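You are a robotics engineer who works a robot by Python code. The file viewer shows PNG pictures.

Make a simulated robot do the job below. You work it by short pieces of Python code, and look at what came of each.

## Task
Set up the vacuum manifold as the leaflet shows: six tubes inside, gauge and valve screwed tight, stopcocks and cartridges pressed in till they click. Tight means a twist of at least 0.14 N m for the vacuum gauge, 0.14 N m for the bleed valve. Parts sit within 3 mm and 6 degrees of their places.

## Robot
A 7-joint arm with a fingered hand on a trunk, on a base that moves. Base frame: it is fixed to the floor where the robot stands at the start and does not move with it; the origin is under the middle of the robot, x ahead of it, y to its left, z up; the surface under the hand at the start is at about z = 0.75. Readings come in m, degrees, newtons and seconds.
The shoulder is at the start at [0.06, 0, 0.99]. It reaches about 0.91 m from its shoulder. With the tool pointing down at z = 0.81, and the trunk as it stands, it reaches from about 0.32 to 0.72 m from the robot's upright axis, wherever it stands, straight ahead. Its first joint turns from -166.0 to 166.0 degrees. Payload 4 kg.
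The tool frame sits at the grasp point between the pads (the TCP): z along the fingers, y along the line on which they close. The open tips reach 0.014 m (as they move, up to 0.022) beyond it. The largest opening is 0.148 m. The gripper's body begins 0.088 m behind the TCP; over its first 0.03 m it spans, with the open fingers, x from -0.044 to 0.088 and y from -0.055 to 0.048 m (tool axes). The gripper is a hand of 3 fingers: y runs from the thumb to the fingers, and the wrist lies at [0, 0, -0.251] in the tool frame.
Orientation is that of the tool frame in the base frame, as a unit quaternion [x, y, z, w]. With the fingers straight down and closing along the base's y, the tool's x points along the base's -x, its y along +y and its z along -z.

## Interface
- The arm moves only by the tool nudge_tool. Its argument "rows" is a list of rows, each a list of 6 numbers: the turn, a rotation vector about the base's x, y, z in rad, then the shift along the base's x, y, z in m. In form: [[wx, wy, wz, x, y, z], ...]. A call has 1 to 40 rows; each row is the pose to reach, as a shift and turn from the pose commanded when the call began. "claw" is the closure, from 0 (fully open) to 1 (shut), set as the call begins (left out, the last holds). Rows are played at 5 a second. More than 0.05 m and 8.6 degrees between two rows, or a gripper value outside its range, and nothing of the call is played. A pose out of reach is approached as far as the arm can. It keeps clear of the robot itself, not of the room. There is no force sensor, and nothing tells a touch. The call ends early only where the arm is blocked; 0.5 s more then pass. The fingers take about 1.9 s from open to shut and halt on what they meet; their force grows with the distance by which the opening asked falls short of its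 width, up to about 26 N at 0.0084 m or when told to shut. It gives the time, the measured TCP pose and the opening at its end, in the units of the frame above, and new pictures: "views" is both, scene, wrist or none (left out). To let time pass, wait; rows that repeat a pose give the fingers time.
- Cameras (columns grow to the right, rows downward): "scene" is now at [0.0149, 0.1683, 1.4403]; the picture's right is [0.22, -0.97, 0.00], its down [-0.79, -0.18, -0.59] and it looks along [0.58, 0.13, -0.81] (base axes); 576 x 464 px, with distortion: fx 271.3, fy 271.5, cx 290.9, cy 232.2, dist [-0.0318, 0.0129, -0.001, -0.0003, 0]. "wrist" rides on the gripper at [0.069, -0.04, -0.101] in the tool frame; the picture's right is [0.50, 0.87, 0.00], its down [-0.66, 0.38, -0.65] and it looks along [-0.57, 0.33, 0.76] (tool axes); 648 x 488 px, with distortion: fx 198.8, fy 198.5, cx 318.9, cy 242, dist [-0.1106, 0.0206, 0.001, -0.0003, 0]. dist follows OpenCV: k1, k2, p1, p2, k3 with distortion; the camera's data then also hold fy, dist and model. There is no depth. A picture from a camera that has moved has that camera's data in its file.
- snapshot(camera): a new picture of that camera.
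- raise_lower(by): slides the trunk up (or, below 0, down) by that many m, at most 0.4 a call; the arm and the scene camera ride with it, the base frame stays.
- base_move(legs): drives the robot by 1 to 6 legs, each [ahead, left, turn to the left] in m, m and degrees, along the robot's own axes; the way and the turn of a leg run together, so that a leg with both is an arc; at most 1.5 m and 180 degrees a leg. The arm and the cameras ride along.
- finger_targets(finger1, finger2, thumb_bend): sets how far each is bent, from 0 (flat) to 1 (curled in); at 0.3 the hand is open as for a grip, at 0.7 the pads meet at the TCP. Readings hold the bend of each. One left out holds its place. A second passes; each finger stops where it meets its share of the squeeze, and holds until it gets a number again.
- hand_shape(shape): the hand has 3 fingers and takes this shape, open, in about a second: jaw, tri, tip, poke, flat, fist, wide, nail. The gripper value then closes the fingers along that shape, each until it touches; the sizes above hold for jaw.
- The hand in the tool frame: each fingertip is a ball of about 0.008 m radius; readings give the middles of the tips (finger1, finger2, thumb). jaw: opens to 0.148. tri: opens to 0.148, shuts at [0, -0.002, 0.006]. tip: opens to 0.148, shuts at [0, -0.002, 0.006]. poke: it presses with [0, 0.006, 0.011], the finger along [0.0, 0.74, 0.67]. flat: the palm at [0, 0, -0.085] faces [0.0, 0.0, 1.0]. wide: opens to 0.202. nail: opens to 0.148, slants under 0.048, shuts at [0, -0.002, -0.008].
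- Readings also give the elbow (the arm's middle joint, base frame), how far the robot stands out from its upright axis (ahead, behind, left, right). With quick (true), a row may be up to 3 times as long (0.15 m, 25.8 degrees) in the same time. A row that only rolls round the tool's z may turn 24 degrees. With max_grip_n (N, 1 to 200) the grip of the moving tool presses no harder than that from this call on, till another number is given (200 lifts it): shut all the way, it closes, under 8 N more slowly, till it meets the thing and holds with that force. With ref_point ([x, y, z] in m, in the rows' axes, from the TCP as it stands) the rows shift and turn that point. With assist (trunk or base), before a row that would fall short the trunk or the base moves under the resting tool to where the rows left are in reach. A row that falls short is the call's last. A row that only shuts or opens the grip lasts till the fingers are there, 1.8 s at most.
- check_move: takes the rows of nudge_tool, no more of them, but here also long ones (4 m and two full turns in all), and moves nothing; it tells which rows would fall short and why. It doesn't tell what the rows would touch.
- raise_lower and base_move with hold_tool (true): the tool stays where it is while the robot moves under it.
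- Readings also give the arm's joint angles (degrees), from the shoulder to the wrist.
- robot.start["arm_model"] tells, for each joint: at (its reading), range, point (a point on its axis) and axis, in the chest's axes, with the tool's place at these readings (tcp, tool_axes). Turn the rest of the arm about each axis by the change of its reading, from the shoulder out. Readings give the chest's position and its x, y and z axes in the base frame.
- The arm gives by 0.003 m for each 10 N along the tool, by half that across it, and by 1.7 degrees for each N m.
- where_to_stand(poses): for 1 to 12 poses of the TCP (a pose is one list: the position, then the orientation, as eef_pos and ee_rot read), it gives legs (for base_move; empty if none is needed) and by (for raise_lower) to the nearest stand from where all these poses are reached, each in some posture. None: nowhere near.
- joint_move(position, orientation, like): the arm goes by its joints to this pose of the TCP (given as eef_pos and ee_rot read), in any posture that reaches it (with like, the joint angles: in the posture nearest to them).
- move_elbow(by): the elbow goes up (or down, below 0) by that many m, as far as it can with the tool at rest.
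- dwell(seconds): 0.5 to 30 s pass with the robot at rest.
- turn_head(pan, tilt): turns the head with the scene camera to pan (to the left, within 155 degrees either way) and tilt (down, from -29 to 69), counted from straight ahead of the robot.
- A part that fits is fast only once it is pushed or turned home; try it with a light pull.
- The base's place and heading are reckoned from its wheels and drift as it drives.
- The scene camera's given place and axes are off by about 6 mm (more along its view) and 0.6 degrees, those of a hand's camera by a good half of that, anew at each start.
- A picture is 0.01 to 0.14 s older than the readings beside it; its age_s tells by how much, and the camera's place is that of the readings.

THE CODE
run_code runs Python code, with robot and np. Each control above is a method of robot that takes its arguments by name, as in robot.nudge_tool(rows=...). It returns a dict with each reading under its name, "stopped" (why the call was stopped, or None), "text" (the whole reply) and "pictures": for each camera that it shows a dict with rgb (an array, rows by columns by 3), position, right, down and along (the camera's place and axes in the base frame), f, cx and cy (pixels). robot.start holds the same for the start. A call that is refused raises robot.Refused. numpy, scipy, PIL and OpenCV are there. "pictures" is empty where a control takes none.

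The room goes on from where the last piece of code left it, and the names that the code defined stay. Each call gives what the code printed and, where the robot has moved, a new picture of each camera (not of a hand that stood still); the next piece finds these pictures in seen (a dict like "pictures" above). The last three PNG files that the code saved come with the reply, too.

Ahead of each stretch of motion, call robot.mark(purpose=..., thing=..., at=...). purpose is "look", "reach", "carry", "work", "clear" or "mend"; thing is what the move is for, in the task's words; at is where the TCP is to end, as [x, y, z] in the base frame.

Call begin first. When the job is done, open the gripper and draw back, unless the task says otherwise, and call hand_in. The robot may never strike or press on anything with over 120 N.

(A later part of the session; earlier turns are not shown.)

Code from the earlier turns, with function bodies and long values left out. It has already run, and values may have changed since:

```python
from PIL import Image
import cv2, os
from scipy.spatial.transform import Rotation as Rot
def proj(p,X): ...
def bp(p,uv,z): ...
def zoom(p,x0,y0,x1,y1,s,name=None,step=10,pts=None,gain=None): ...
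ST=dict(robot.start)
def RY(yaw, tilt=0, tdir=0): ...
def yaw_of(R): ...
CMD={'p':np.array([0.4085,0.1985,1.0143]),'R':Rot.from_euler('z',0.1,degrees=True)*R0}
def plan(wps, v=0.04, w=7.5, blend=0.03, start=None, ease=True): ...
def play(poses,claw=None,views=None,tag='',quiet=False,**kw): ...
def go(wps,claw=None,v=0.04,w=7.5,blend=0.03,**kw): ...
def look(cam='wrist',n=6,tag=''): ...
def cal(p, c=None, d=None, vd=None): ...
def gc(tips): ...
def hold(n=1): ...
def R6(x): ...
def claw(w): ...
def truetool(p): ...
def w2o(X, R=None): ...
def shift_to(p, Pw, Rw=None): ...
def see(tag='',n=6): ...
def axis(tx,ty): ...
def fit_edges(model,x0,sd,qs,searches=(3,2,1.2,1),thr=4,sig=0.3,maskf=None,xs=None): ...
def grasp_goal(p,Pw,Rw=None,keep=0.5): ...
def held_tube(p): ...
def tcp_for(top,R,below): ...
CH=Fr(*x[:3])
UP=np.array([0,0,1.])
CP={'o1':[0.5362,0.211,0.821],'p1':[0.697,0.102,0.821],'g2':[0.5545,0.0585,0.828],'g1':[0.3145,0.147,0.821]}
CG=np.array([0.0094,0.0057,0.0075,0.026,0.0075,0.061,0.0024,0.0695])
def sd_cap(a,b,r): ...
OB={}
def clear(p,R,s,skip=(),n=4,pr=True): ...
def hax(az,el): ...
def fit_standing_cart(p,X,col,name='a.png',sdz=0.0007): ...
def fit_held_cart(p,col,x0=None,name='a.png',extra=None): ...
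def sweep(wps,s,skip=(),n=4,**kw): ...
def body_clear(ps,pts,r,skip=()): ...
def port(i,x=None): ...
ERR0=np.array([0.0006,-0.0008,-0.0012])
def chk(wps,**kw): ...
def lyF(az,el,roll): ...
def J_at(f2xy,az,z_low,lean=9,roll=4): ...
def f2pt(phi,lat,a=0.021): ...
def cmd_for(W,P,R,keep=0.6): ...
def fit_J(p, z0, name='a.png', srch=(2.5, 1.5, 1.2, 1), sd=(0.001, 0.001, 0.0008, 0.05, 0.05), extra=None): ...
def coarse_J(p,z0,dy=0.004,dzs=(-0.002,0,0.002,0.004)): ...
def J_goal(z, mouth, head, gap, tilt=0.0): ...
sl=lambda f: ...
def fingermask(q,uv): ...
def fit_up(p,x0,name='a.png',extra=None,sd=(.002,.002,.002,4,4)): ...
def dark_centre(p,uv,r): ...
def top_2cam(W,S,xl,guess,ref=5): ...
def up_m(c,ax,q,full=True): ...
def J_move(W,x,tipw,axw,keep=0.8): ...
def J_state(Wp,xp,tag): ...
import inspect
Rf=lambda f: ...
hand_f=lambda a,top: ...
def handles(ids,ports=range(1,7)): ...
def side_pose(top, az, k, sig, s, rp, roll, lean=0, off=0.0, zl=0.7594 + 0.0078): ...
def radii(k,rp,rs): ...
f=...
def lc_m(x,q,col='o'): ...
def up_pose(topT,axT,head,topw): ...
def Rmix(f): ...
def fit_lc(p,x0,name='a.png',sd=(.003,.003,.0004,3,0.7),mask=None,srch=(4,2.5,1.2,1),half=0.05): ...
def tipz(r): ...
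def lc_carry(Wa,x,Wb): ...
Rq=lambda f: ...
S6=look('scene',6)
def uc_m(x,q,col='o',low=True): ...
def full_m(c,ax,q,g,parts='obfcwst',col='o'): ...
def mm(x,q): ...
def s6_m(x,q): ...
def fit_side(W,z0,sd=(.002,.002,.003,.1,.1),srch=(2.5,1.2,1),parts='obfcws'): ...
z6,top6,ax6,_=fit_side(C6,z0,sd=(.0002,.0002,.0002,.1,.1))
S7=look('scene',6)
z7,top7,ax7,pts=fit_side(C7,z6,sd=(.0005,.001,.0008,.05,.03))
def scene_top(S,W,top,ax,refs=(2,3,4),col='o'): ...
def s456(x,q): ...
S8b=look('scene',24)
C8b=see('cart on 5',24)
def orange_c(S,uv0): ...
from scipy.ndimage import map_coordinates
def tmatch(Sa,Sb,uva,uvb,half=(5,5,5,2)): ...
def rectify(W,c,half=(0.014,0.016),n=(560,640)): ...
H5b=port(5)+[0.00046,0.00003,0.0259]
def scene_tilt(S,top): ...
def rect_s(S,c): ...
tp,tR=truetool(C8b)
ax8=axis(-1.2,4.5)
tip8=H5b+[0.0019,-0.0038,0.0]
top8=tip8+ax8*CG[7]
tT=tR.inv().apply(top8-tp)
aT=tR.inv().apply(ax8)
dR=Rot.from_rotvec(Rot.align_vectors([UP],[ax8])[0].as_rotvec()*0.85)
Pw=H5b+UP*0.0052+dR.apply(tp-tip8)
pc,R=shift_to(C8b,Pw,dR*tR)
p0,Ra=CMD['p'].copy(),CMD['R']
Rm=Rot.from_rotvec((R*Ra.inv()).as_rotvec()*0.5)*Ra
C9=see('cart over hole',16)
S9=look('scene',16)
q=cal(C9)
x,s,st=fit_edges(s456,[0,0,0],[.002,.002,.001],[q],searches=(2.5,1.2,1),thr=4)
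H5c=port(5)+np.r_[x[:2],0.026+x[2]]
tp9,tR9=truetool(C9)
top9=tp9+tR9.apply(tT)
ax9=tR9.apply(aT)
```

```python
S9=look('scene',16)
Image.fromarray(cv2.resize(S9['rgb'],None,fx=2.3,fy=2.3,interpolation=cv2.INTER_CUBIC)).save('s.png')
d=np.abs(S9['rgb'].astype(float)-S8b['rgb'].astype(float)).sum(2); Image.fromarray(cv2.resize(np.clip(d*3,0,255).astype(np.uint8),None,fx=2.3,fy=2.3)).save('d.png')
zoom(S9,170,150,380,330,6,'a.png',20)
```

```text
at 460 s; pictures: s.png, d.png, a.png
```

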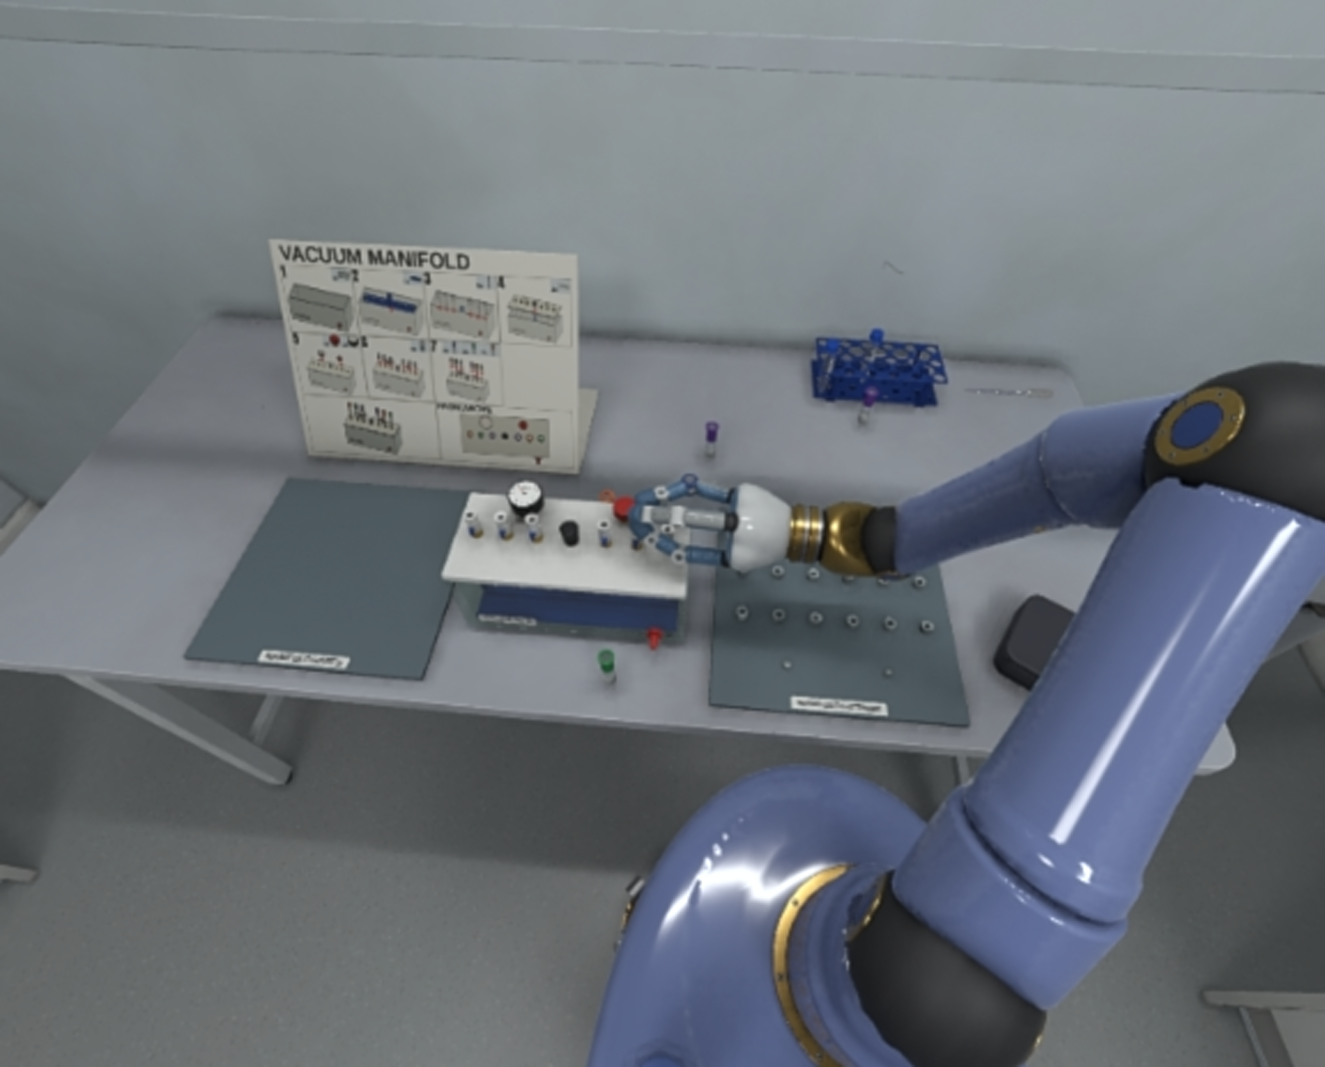

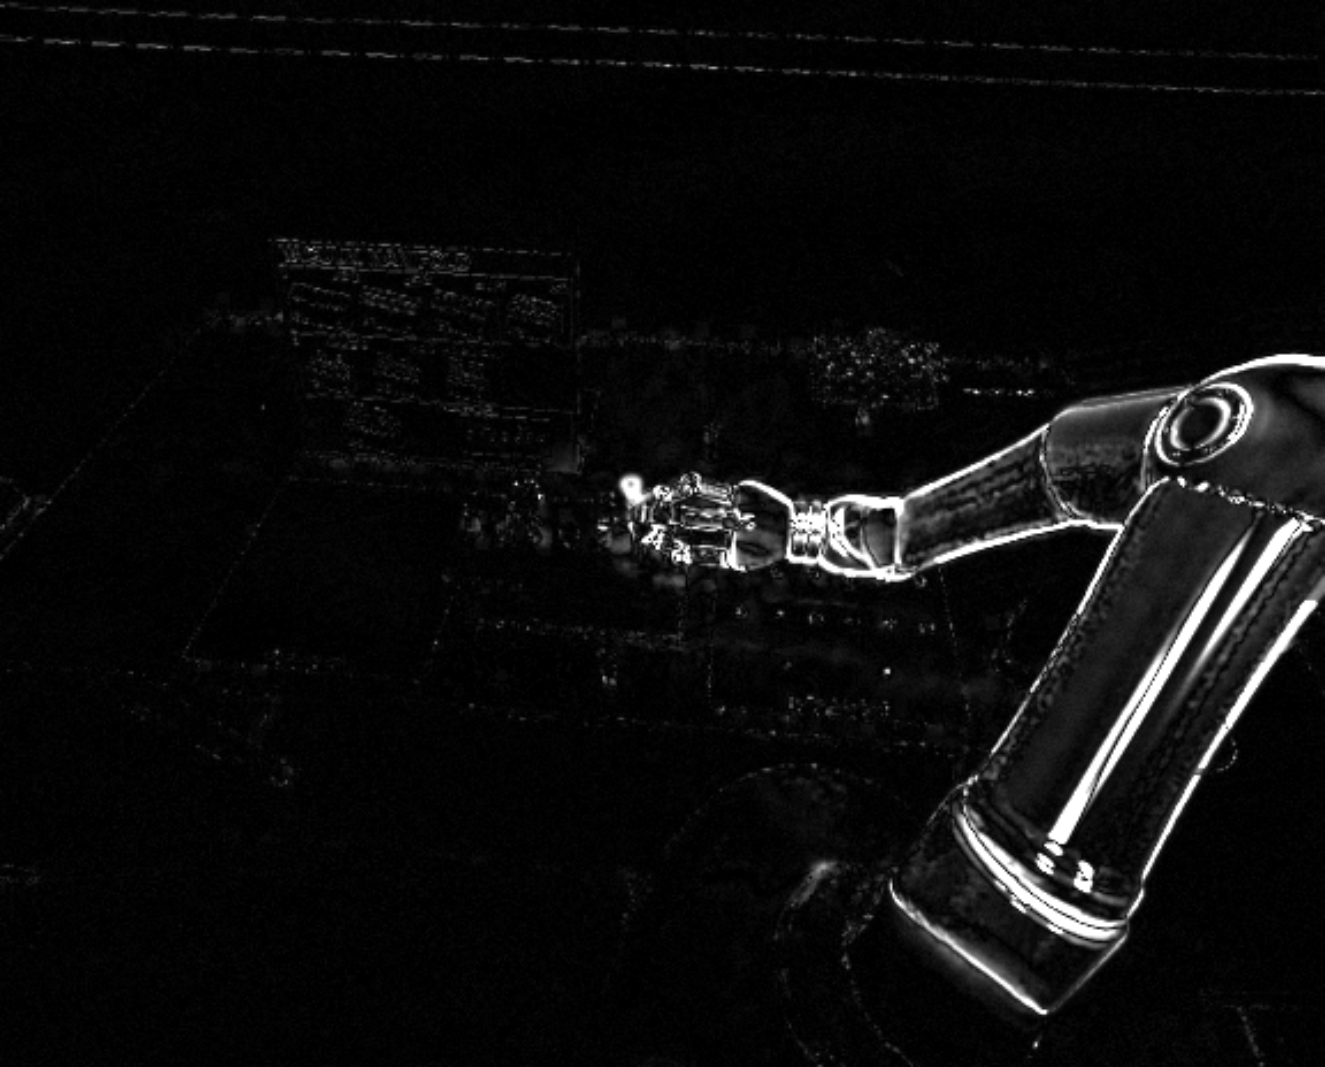

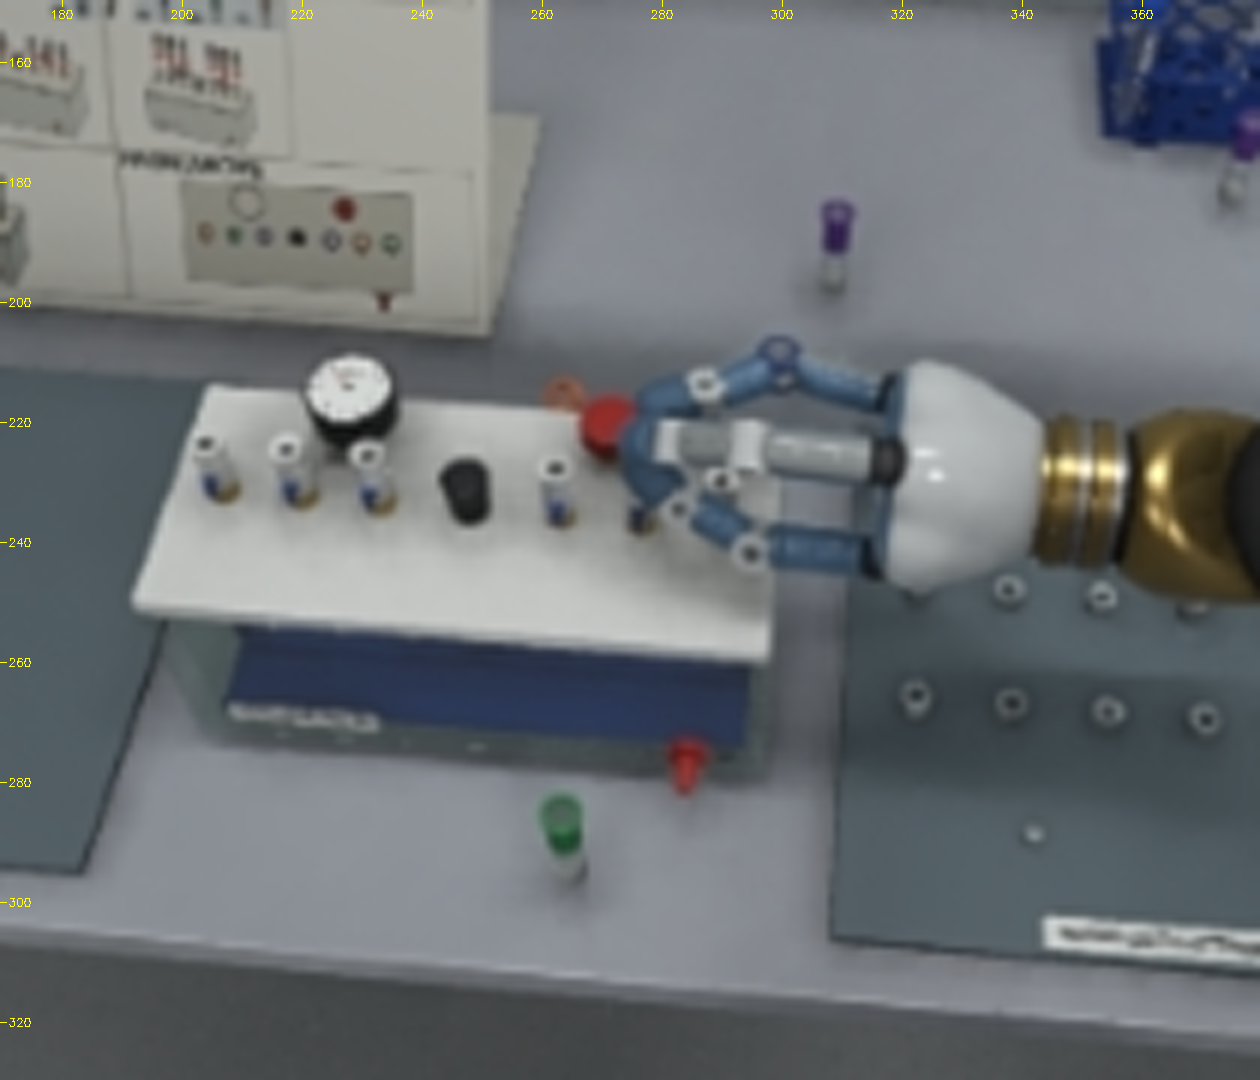

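```python
C9b=look('wrist',16)
Image.fromarray(cv2.resize(C9b['rgb'],None,fx=2.2,fy=2.2,interpolation=cv2.INTER_CUBIC)).save('w.png')
Image.fromarray(np.vstack([zoom(C8b,150,0,648,200,2.6,None,40,gain=True),zoom(C9b,150,0,648,200,2.6,None,40,gain=True)])).save('a.png')
for nm,P_ in(('scene',S9),('wrist',C9b)):
    im=P_['rgb'].astype(float); m=((im[...,0]>1.7*im[...,1])&(im[...,1]>1.25*im[...,2])&(im[...,0]>60)).astype(np.uint8); n,l,stt,cen=cv2.connectedComponentsWithStats(m); print(nm,[(cen[i].round(),stt[i,4]) for i in range(1,n)])
```

```text
scene []
wrist [(array([142.,   0.]), np.int32(2)), (array([295.,  87.]), np.int32(1)), (array([298.,  88.]), np.int32(2)), (array([301.,  90.]), np.int32(4)), (array([308.,  95.]), np.int32(10)), (array([314.,  99.]), np.int32(7)), (array([614., 215.]), np.int32(4)), (array([623., 219.]), np.int32(3)), (array([626., 220.]), np.int32(1)), (array([488., 324.]), np.int32(5))]
at 460 s; pictures: w.png, a.png
```

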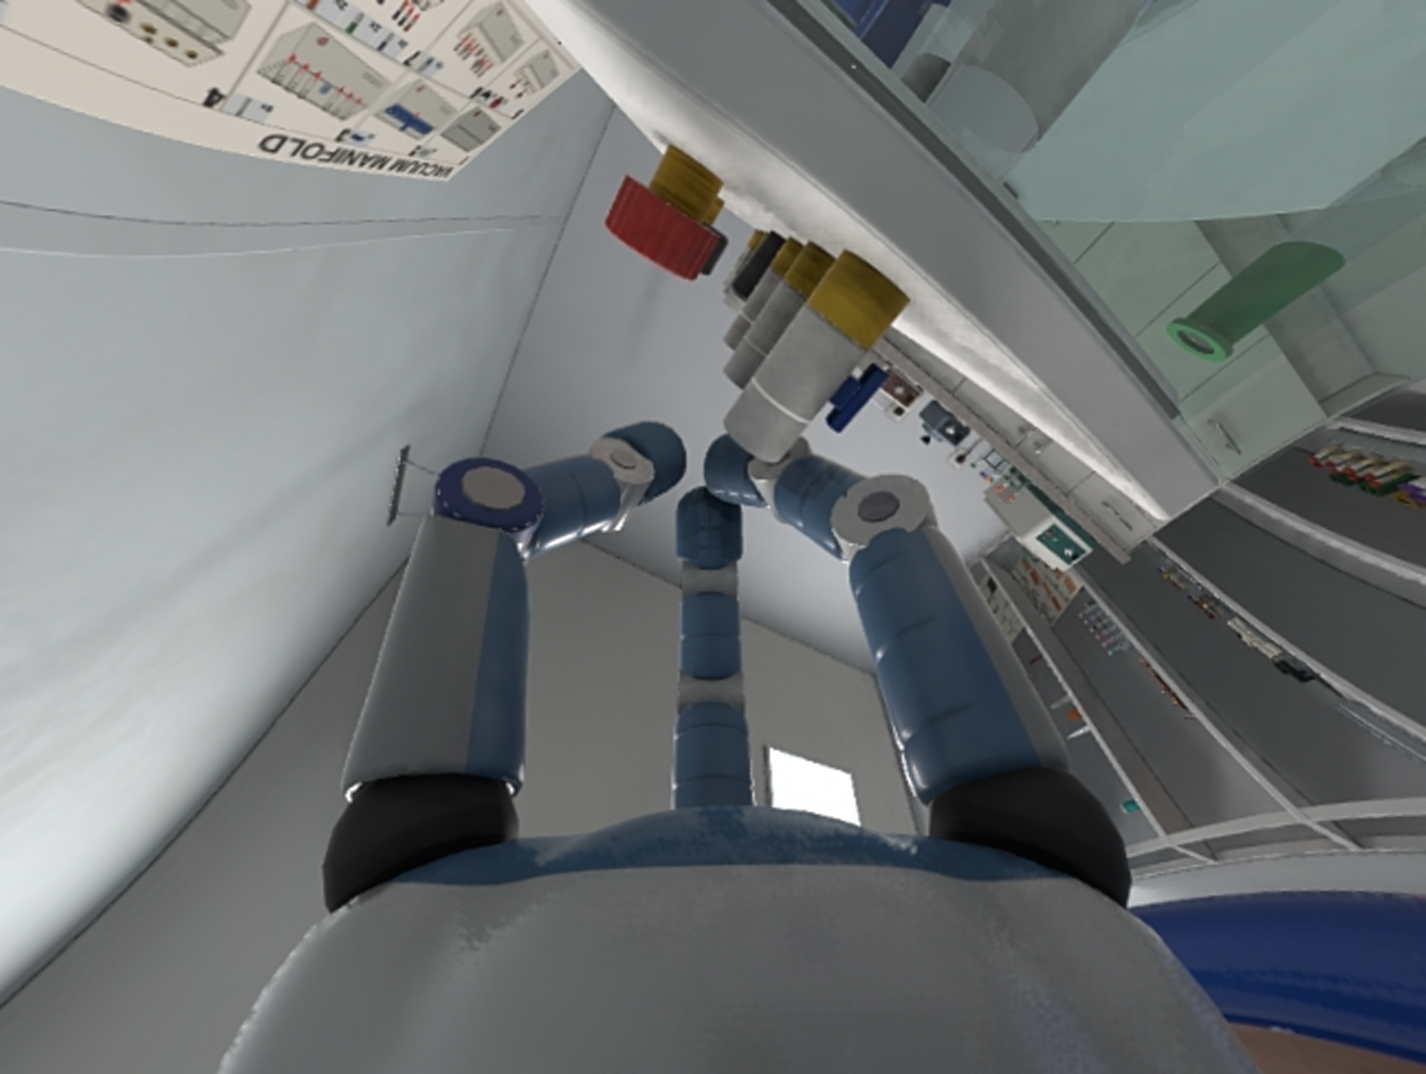

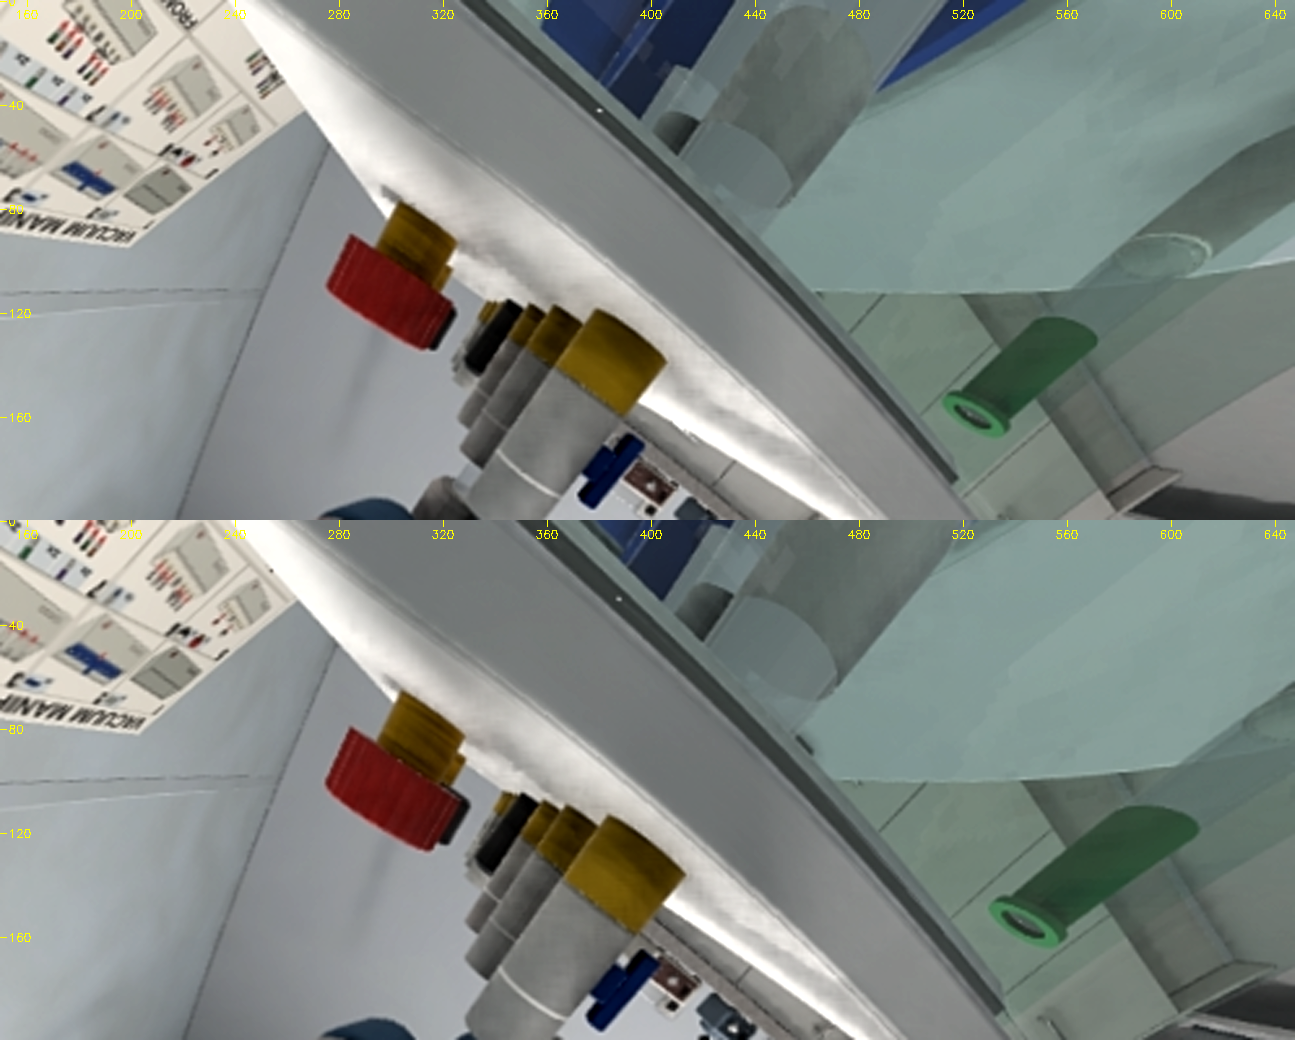

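```python
p0,Ra=CMD['p'].copy(),CMD['R']; Rv=RY(185); rv=(Rv*Ra.inv()).as_rotvec(); Rq=lambda f:Rot.from_rotvec(rv*f)*Ra; print(np.degrees(np.linalg.norm(rv)))
pe=np.array([0.515,0.135,0.955])
wps=[(p0+[0,-0.004,0.03],Rq(0.12),0.015),(np.r_[0.46,0.115,0.985],Rq(0.55)),(pe,Rv)]
sweep(wps,0.012,n=5,blend=0.012); sweep(wps[1:],0.024,n=5,blend=0.012,start=wps[0][:2]); print(chk(wps,blend=0.012))
```

```text
118.51130965279589
[(7.5, 't6', 'f1mid', 0.0), (12.4, 't5', 'f1tip', 0.0), (21.0, 'lid', 'f1mid', 0.0), (23.8, 'port6', 'f1mid', 0.0), (31.5, 'chamber', 'f1mid', 0.0)]
[(16.8, 't6', 'f1tip', 0.0), (29.1, 't5', 'f1tip', 0.0), (42.1, 'port6', 'f1mid', 0.0), (46.1, 'lid', 'f1mid', 0.0), (49.3, 't4', 'f1tip', 0.0)]
every row is in reach
fingertips at the last pose, as now bent (base frame): [[0.523, 0.133, 0.947], [0.508, 0.129, 0.948], [0.514, 0.151, 0.948]]
at 460 s; pictures: scene, wrist
```

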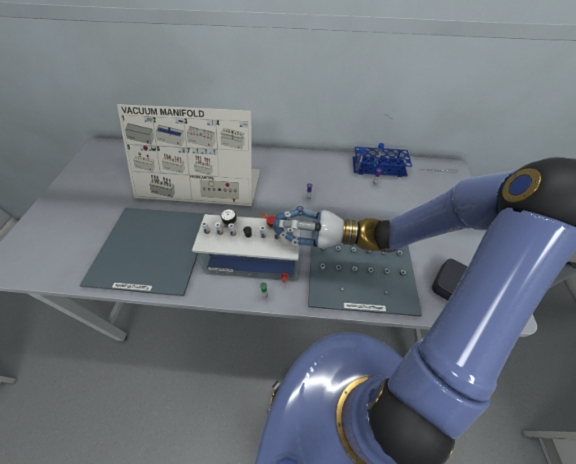

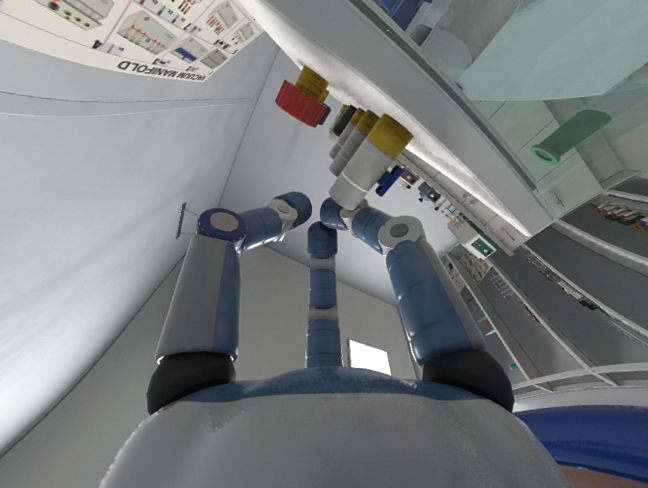

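```python
robot.mark(purpose='mend',thing='orange cartridge (fallen)',at=pe.tolist())
go(wps,blend=0.012)
D1=see('search',8); Image.fromarray(cv2.resize(D1['rgb'],None,fx=2.2,fy=2.2,interpolation=cv2.INTER_CUBIC)).save('w.png')
```

```text
t 464.2 cmd [0.515 0.135 0.955] err mm [-0.9 -1.1  0.3] deg [-0.46  0.09  0.27] w 0.0058 J [-19.1, 29.7, 22.7, 79.2, -11.9, 73.8, 127.1] chest z 0.989
view 255 pts 3 med 0.16 [-0.2  0.6 -0.3] [ 0.01  0.02 -0.03]
at 464 s; pictures: scene, wrist, w.png
```

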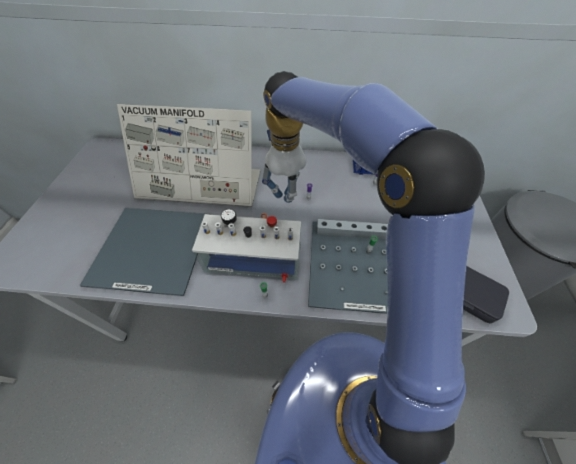

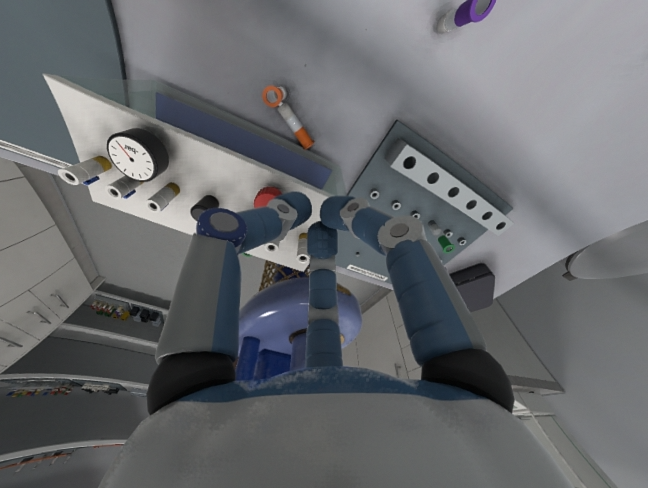

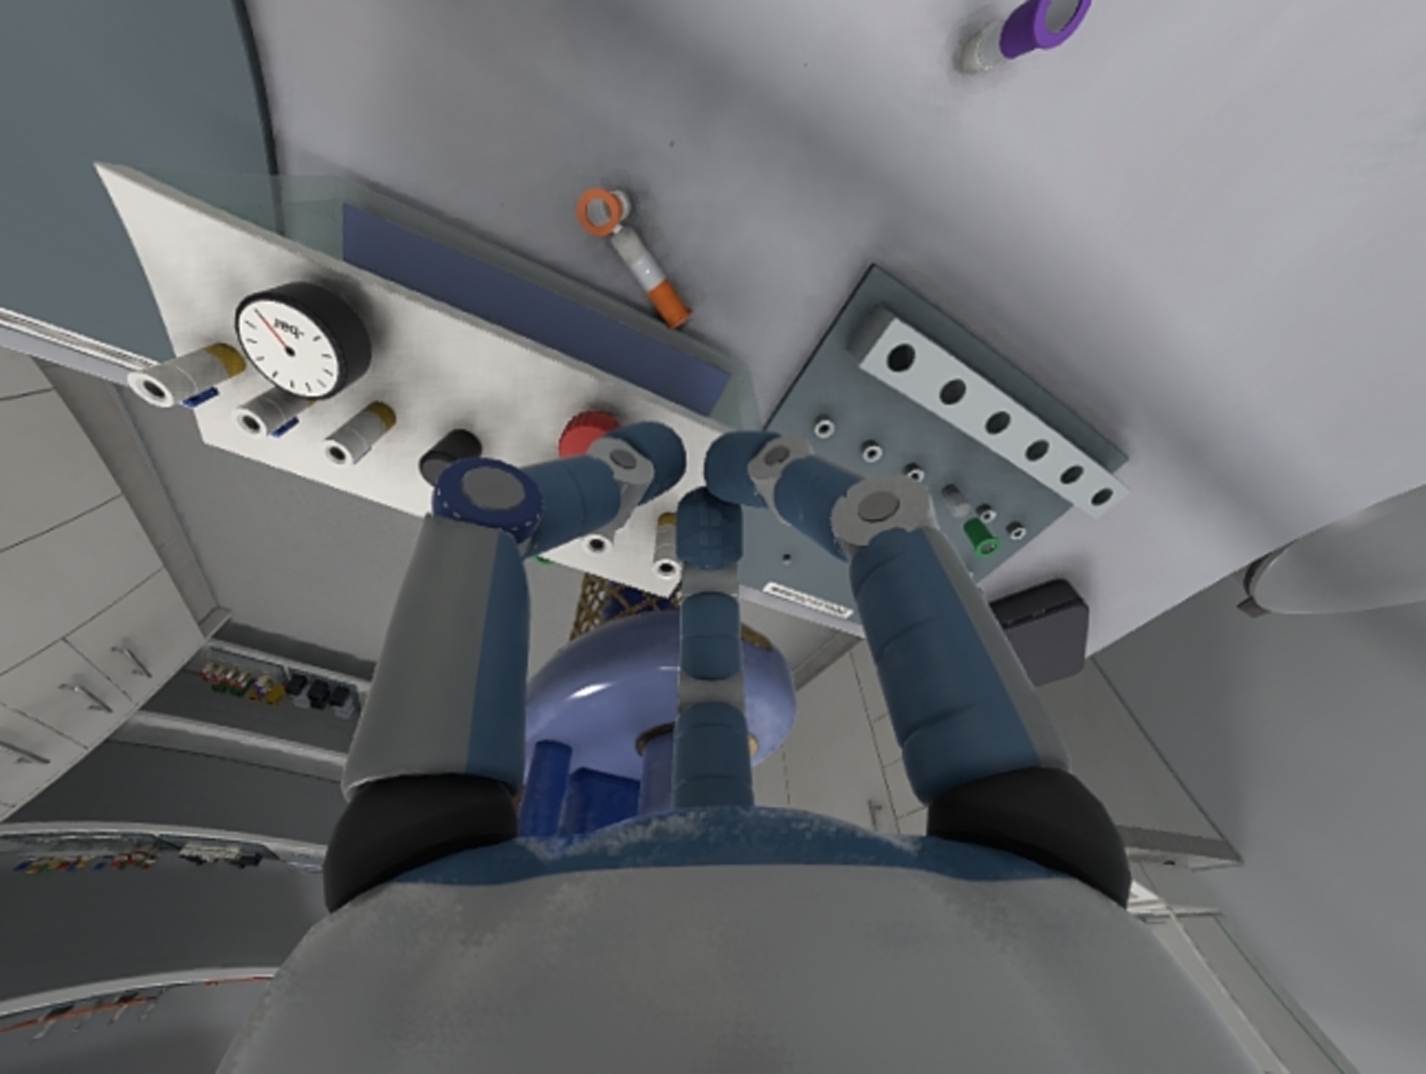

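```python
q=cal(D1); zoom(D1,250,70,335,165,11,'b.png',10)
A_=bp(q,np.array([[680/2.2,321/2.2]]),0.761)[0] if True else None; B_=bp(q,np.array([[617/2.2,228/2.2]]),0.7588)[0]; print(A_,B_,np.linalg.norm(A_-B_))
az0=np.degrees(np.arctan2(*(A_-B_)[[1,0]]))%360
L1=fit_lc(D1,np.r_[A_,az0,1.9],sd=(.003,.003,.0003,4,0.2),half=0.05)
o1=fit_standing_cart(D1,CP['o1'][:3],'o',name='c.png')
print(CH.l(L1[:3]),CH.l(L1[:3]-hax(L1[3],L1[4])*0.0695),CH.l(o1))
```

```text
[0.50228349 0.1444274  0.761     ] [0.52563693 0.20413015 0.7588    ] 0.0641454659835787
lc [0.5028 0.1454 0.7609] [249.1   1.9] [(44, 0.14)] sd [0.17 0.13 0.3  0.27 0.2 ] top in tool [ -9.6 -13.9 194.6] axis [-0.445  0.895 -0.022] err [-1.7 -1.6  0.6]
cart [0.5363 0.2102 0.8203] [(56, 0.23)] in tool [ 29.8 -74.4 134.4] err [-1.7 -1.6  0.6]
[ 0.06672934 -0.07980617  0.76085764] [ 0.10075926 -0.01925184  0.7585365 ] [ 0.10943889 -0.02070028  0.82031322]
at 464 s; pictures: b.png, a.png, c.png
```

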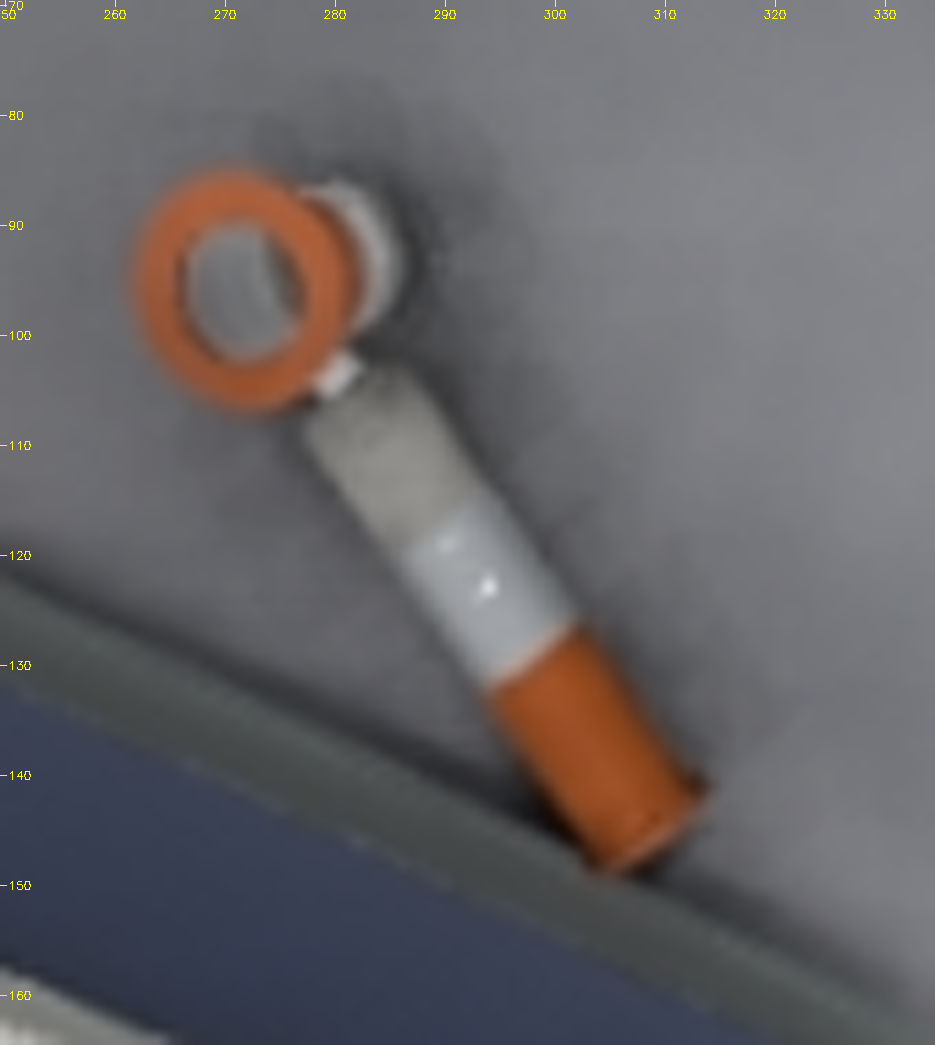

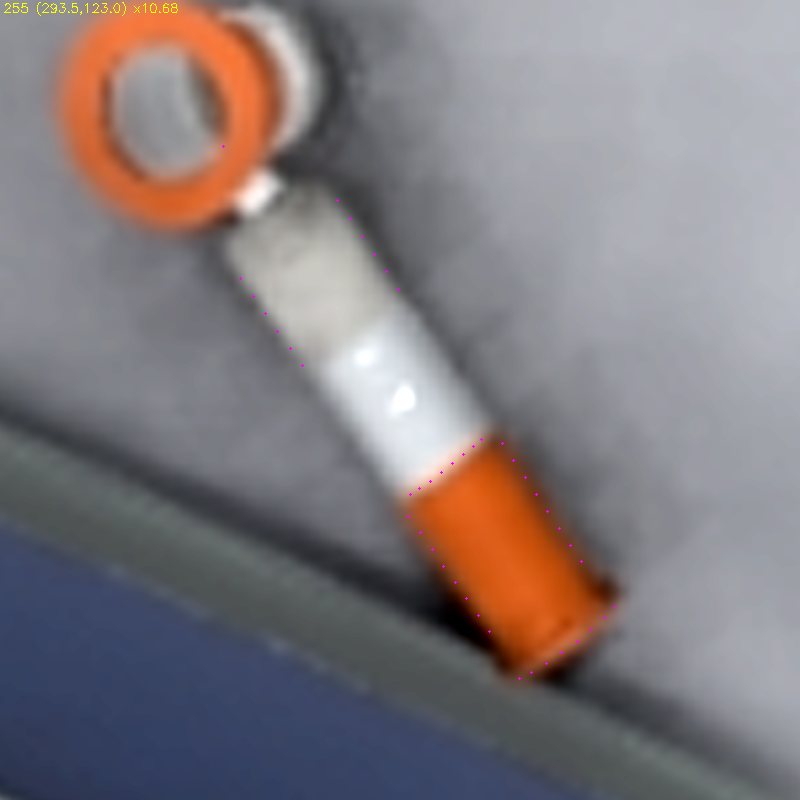

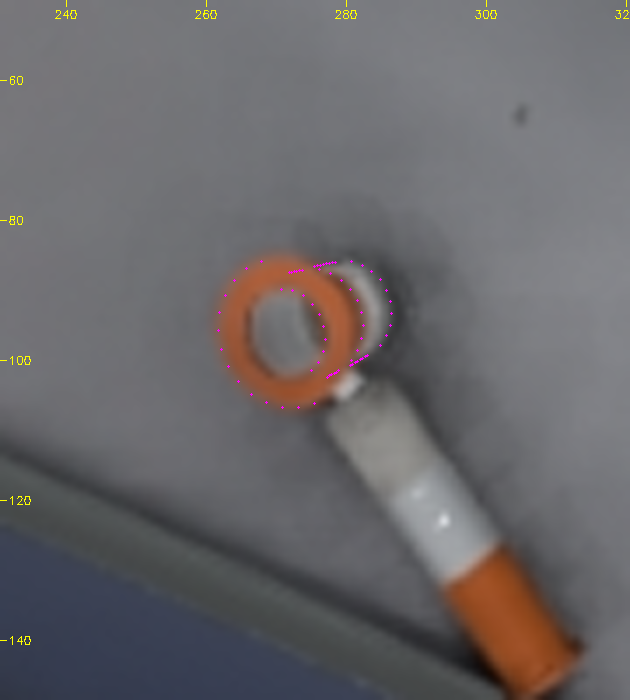

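```python
OB['orange2']=sd_cap(L1[:3],L1[:3]-hax(L1[3],L1[4])*0.062,0.0085)
o1=(o1+CP['o1'][:3])/2; o1[2]=0.8208
f=OB['leaflet']; print({n:c.cell_contents for n,c in zip(f.__code__.co_freevars,f.__closure__)})
for yaw in list(range(190,241,10))+list(range(310,361,10)):
    R=RY(yaw); print(yaw,clear(tcp_for(o1,R,0.010),R,0.0215,skip=('o1',),pr=False)[:3])
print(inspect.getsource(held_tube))
```

```text
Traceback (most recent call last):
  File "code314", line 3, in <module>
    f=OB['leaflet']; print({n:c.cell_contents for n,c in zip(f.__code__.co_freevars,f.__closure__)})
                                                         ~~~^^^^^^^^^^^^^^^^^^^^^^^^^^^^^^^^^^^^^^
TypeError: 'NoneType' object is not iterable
at 464 s; pictures: none, as the robot has not moved
```

```python
for yaw in list(range(190,241,10))+list(range(310,361,10)):
    R=RY(yaw); print(yaw,clear(tcp_for(o1,R,0.010),R,0.0215,skip=('o1',),pr=False)[:3])
```

```text
190 [(-5.7, 'chamber', 'f2mid'), (-3.3, 'lid', 'f2mid'), (8.9, 'valve', 'f2prox')]
200 [(-0.4, 'chamber', 'f2mid'), (1.8, 'lid', 'f2mid'), (12.1, 'valve', 'f2prox')]
210 [(6.1, 'chamber', 'f2mid'), (8.2, 'lid', 'f2mid'), (17.8, 'valve', 'f2prox')]
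220 [(10.5, 'chamber', 'thmid'), (12.5, 'lid', 'thmid'), (23.4, 'valve', 'palm')]
230 [(3.2, 'chamber', 'thmid'), (5.3, 'lid', 'thmid'), (23.5, 'valve', 'palm')]
240 [(-3.1, 'chamber', 'thmid'), (-0.8, 'lid', 'thmid'), (23.4, 'valve', 'palm')]
310 [(-6.7, 'chamber', 'thmid'), (-4.0, 'lid', 'thmid'), (6.0, 'gauge', 'cam')]
320 [(-1.3, 'chamber', 'thmid'), (1.1, 'lid', 'thmid'), (11.3, 'valve', 'thprox')]
330 [(5.3, 'chamber', 'thmid'), (7.6, 'lid', 'thmid'), (12.5, 'knob', 'cam')]
340 [(8.8, 't4', 'cam'), (11.1, 'chamber', 'f1mid'), (13.1, 'lid', 'f1mid')]
350 [(3.9, 'chamber', 'f1mid'), (5.9, 't4', 'cam'), (6.0, 'lid', 'f1mid')]
360 [(-2.2, 'chamber', 'f1mid'), (-0.0, 'lid', 'f1mid'), (7.6, 'valve', 'cam')]
at 464 s; pictures: none, as the robot has not moved
```

```python
Rw=RY(218); P=tcp_for(o1,Rw,0.010); ph,Rh=w2o(P+UP*0.036,Rw); ph=ph-ERR0*0.5
wps=[(np.r_[ph[0]+0.002,ph[1]-0.012,0.925],RY(210)),(ph+[0,0,0.02],Rh),(ph,Rh,0.015)]
sweep(wps,0.0225,n=4,blend=0.015); t=chk(wps,blend=0.015); print(t[:30]); assert t.startswith('every')
robot.mark(purpose='reach',thing='orange cartridge',at=ph.tolist())
go(wps,blend=0.015,claw=claw(0.029),max_grip_n=200)
E1=see('over o1',6); xo=fit_standing_cart(E1,o1,'o'); print(ST['fingertips'],gc(ST['fingertips']))
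```

```text
[(18.2, 'lid', 'f2mid', 0.96), (18.9, 'chamber', 'f2tip', 0.96), (19.8, 'o1', 'f1tip', 0.96), (22.0, 'valve', 'f2mid', 0.96)]
every row is in reach
fingerti
t 466.1 cmd [0.536  0.2093 0.8527] err mm [ 0.5 -1.9 -0.4] deg [-0.58 -0.44  0.2 ] w 0.0275 J [-24.2, 47.2, 27.3, 70.0, -22.0, 67.8, 104.1] chest z 0.989
view 256 pts 6 med 0.20 [ 0.1 -0.5  0.3] [-0.03 -0.01 -0.  ]
cart [0.5369 0.2101 0.8207] [(70, 0.11)] in tool [ 0.4 -1.  31.9] err [ 0.4 -1.5 -0.1]
[[0.0191, 0.011, 0.006], [-0.0191, 0.0112, 0.0063], [-0.0005, -0.0219, 0.0055]] (array([-5.74625208e-05,  1.24658523e-04]), np.float64(0.022029103987160195))
at 466 s; pictures: scene, wrist, a.png
```

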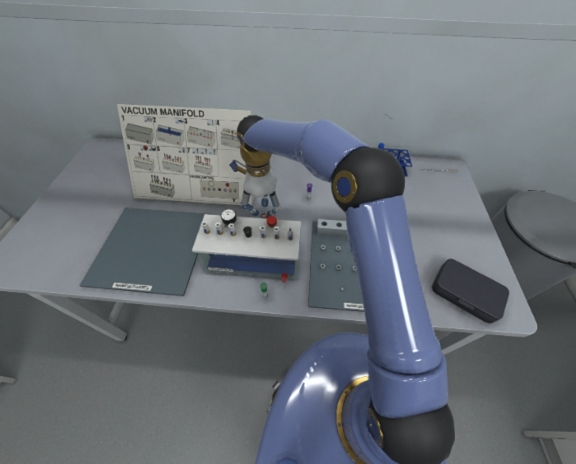

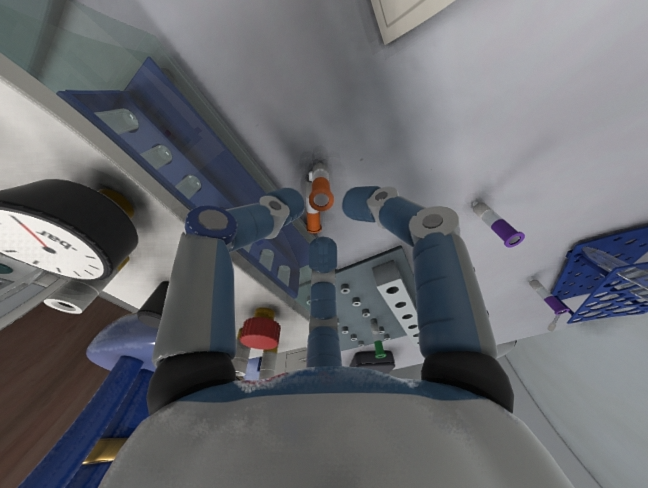

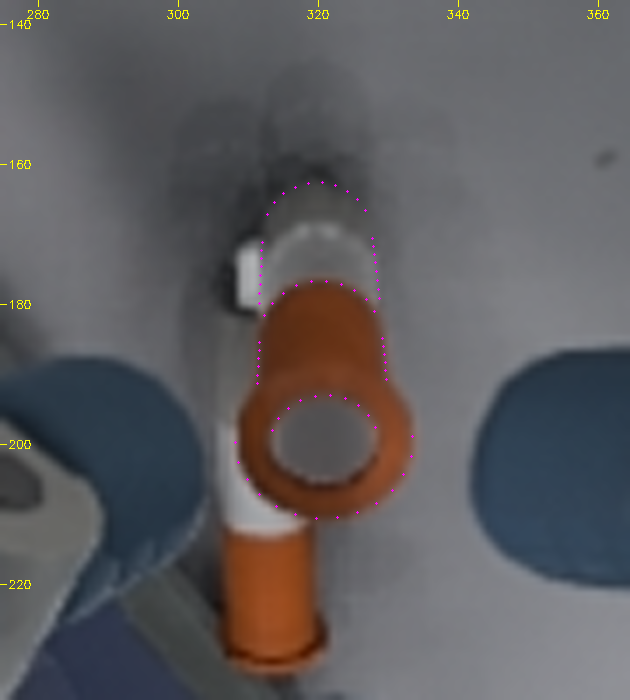

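```python
def pick_cart(E1,xo,col,name,Rw=None,below=0.010,w=0.009,tol=0.0014,keep=0.6):
    tR=truetool(E1)[1] if Rw is None else Rw; c=gc(ST['fingertips'])[0]; off=np.r_[0.0004,0.0002,0]
    pc,R=grasp_goal(E1,tcp_for(xo,tR,below)-tR.apply(off),Rw,keep=keep)
    robot.mark(purpose='reach',thing=name,at=pc.tolist())
    go([(pc+UP*0.02,R),(pc,R)],v=0.012,blend=0.005)
    for it in range(3):
        W=see('at cart',6); x2=fit_standing_cart(W,xo,col); tp,tR=truetool(W); m=tR.inv().apply(x2-UP*below-tp)-off-[0,0,0.0053]; print('miss',(m*1000).round(1))
        if np.hypot(*m[:2])<tol and abs(m[2])<0.002: break
        if it==2 or np.hypot(*m[:2])>0.005: print('OFF CENTRE, not closed'); return None,None
        pc,R=grasp_goal(W,tcp_for(x2,tR,below)-tR.apply(off),None,keep=0.9); play([(pc,R)])
    r=play(hold(1),claw=claw(w),max_grip_n=200); print(r['fingertips'],gc(r['fingertips']),r['width'])
    W3=see('cart gripped',8); x3,tip=fit_held_cart(W3,col,np.r_[x2,0,0],name='b.png'); print('tip vs where it stood',((tip-x2+UP*CG[7])*1000).round(1))
    return W3,x3
E3,e3=pick_cart(E1,xo,'o','orange cartridge',Rw=RY(218))
```

```text
t 467.3 cmd [0.5357 0.2095 0.816 ] err mm [-0.  -2.  -1.1] deg [-0.49 -0.38  0.3 ] w 0.0275 J [-24.3, 49.9, 26.3, 71.9, -22.2, 63.3, 104.4] chest z 0.989
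view 257 pts 5 med 0.23 [-0.1 -0.2 -0.3] [ 0.03 -0.01 -0.  ]
cart [0.5373 0.2096 0.8203] [(68, 0.12)] in tool [ 0.9  0.9 -6. ] err [-0.1 -1.2 -1.7]
miss [ 0.5  0.6 -1.3]
t 468.4 cmd [0.5357 0.2095 0.816 ] err mm [-0.  -2.  -0.7] deg [-0.34 -0.45  0.3 ] w 0.0098 J [-24.3, 49.8, 26.3, 72.0, -22.2, 63.3, 104.4] chest z 0.989
[[0.0116, 0.0067, 0.0062], [-0.0124, 0.0069, 0.0063], [-0.0007, -0.0125, 0.0054]] (array([-0.00044934,  0.00087926]), np.float64(0.013381612200738543)) 0.0098
view 258 pts 3 med 0.26 [ 0.1 -0.2 -0.2] [ 0.03 -0.01 -0.  ]
held [ 0.5372  0.2093  0.8218  0.3037 -0.4717] [(55, 0.13)] top in tool [ 0.5  0.9 -7. ] tip in tool [ 0.6  0.2 62.5] err [ 0.1 -1.1 -1.3]
tip vs where it stood [-0.4  0.3  1.5]
at 468 s; pictures: scene, wrist, a.png, b.png
```

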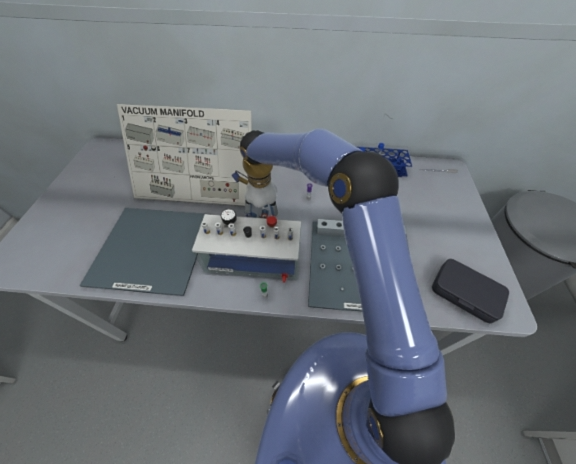

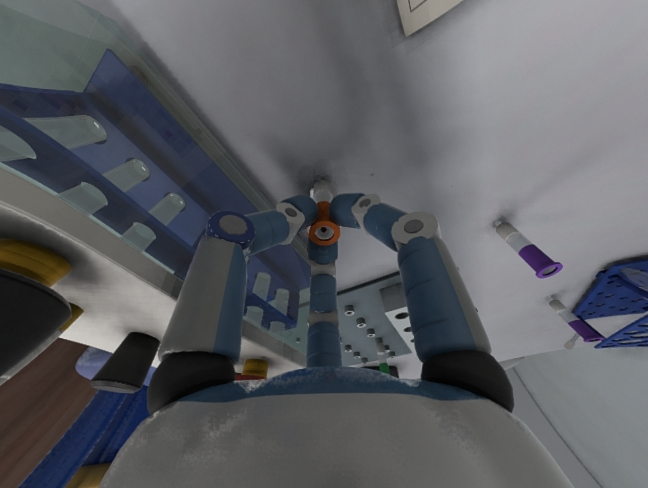

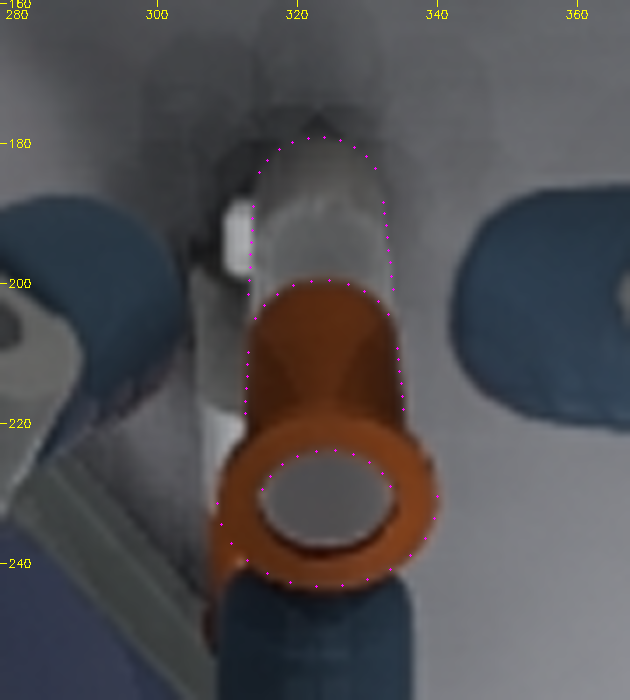

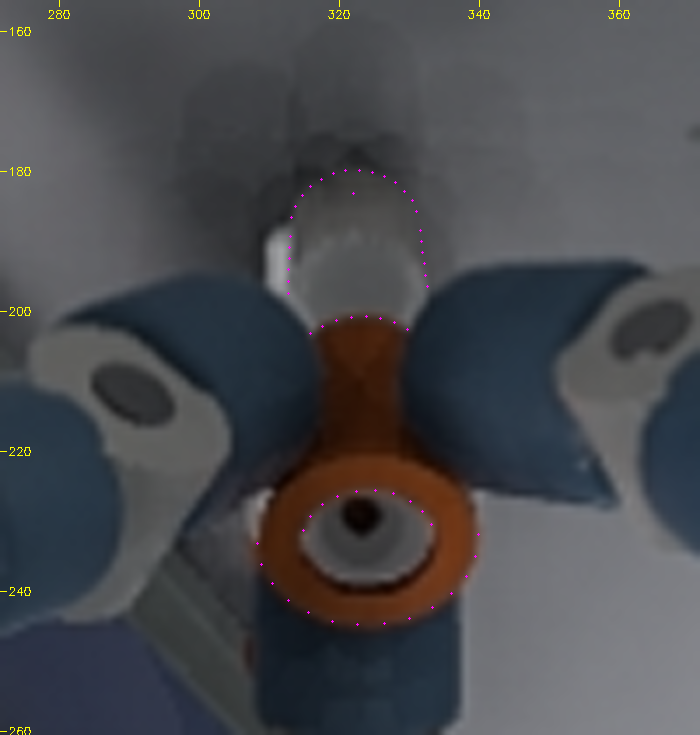

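```python
STOP=0.0262
def sctop(i,xl=None): return port(i,xl)+UP*STOP
def carry_cart(W3,x3,i,yaw,via,name,gap=0.005,skip=(),blend=0.03,appr=0.022):
    tp,tR=truetool(W3); ax=axis(x3[3],x3[4]); dR=Rot.align_vectors([UP],[ax])[0]; dR=Rot.from_euler('z',yaw-yaw_of(dR*tR),degrees=True)*dR
    Pw=sctop(i)+UP*gap+dR.apply(tp-(x3[:3]-ax*CG[7])); pc,R=shift_to(W3,Pw,dR*tR); pc=pc+(w2o(tp)-W3['cmd'][0])-ERR0
    Ra=CMD['R']; rv=(R*Ra.inv()).as_rotvec()
    wps=[(np.array(v[0],float),Rot.from_rotvec(rv*v[1])*Ra if np.isscalar(v[1]) else v[1],*v[2:]) for v in via]+[(pc+UP*appr,R),(pc,R,0.012)]
    sweep(wps,0.0135,skip=skip,blend=blend); body=np.array([tR.inv().apply(x3[:3]-ax*s-tp) for s in(0,0.02,0.04,0.06)])
    ps=plan(wps,v=0.008,w=2,blend=blend,ease=False); print('body',sorted(body_clear(ps[4:-3],body,0.0095,skip=skip+('table','tray')))[:2]); t=chk(wps,blend=blend); print(t[:60],pc.round(4),len(plan(wps,blend=blend)))
    if not t.startswith('every'): print(t); return None
    return wps
def sc_top_fit(W,i,xl,maskc=None):
    # the stopcock under the held cartridge: side outlines, near rim and its port
    q=cal(W); c0=sctop(i,xl)
    return c0
p0=CMD['p'].copy(); OB.pop('o1')
wps=carry_cart(E3,e3,5,292,[(p0+[0.001,0,0.06],0),(p0+[-0.01,-0.006,0.155],0.35),(np.r_[0.47,0.165,1.005],0.8)],'orange cartridge',blend=0.02)
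```

```text
[(14.7, 'chamber', 'f2mid', 0.0), (16.5, 'lid', 'f2mid', 0.0), (25.0, 'valve', 'f2mid', 0.02), (31.3, 'gauge', 'thmid', 0.02)]
body [(27, 't5'), (28, 'orange2')]
every row is in reach
fingertips at the last pose, as now be [0.4327 0.1386 0.9776] 15
at 468 s; pictures: scene, wrist
```

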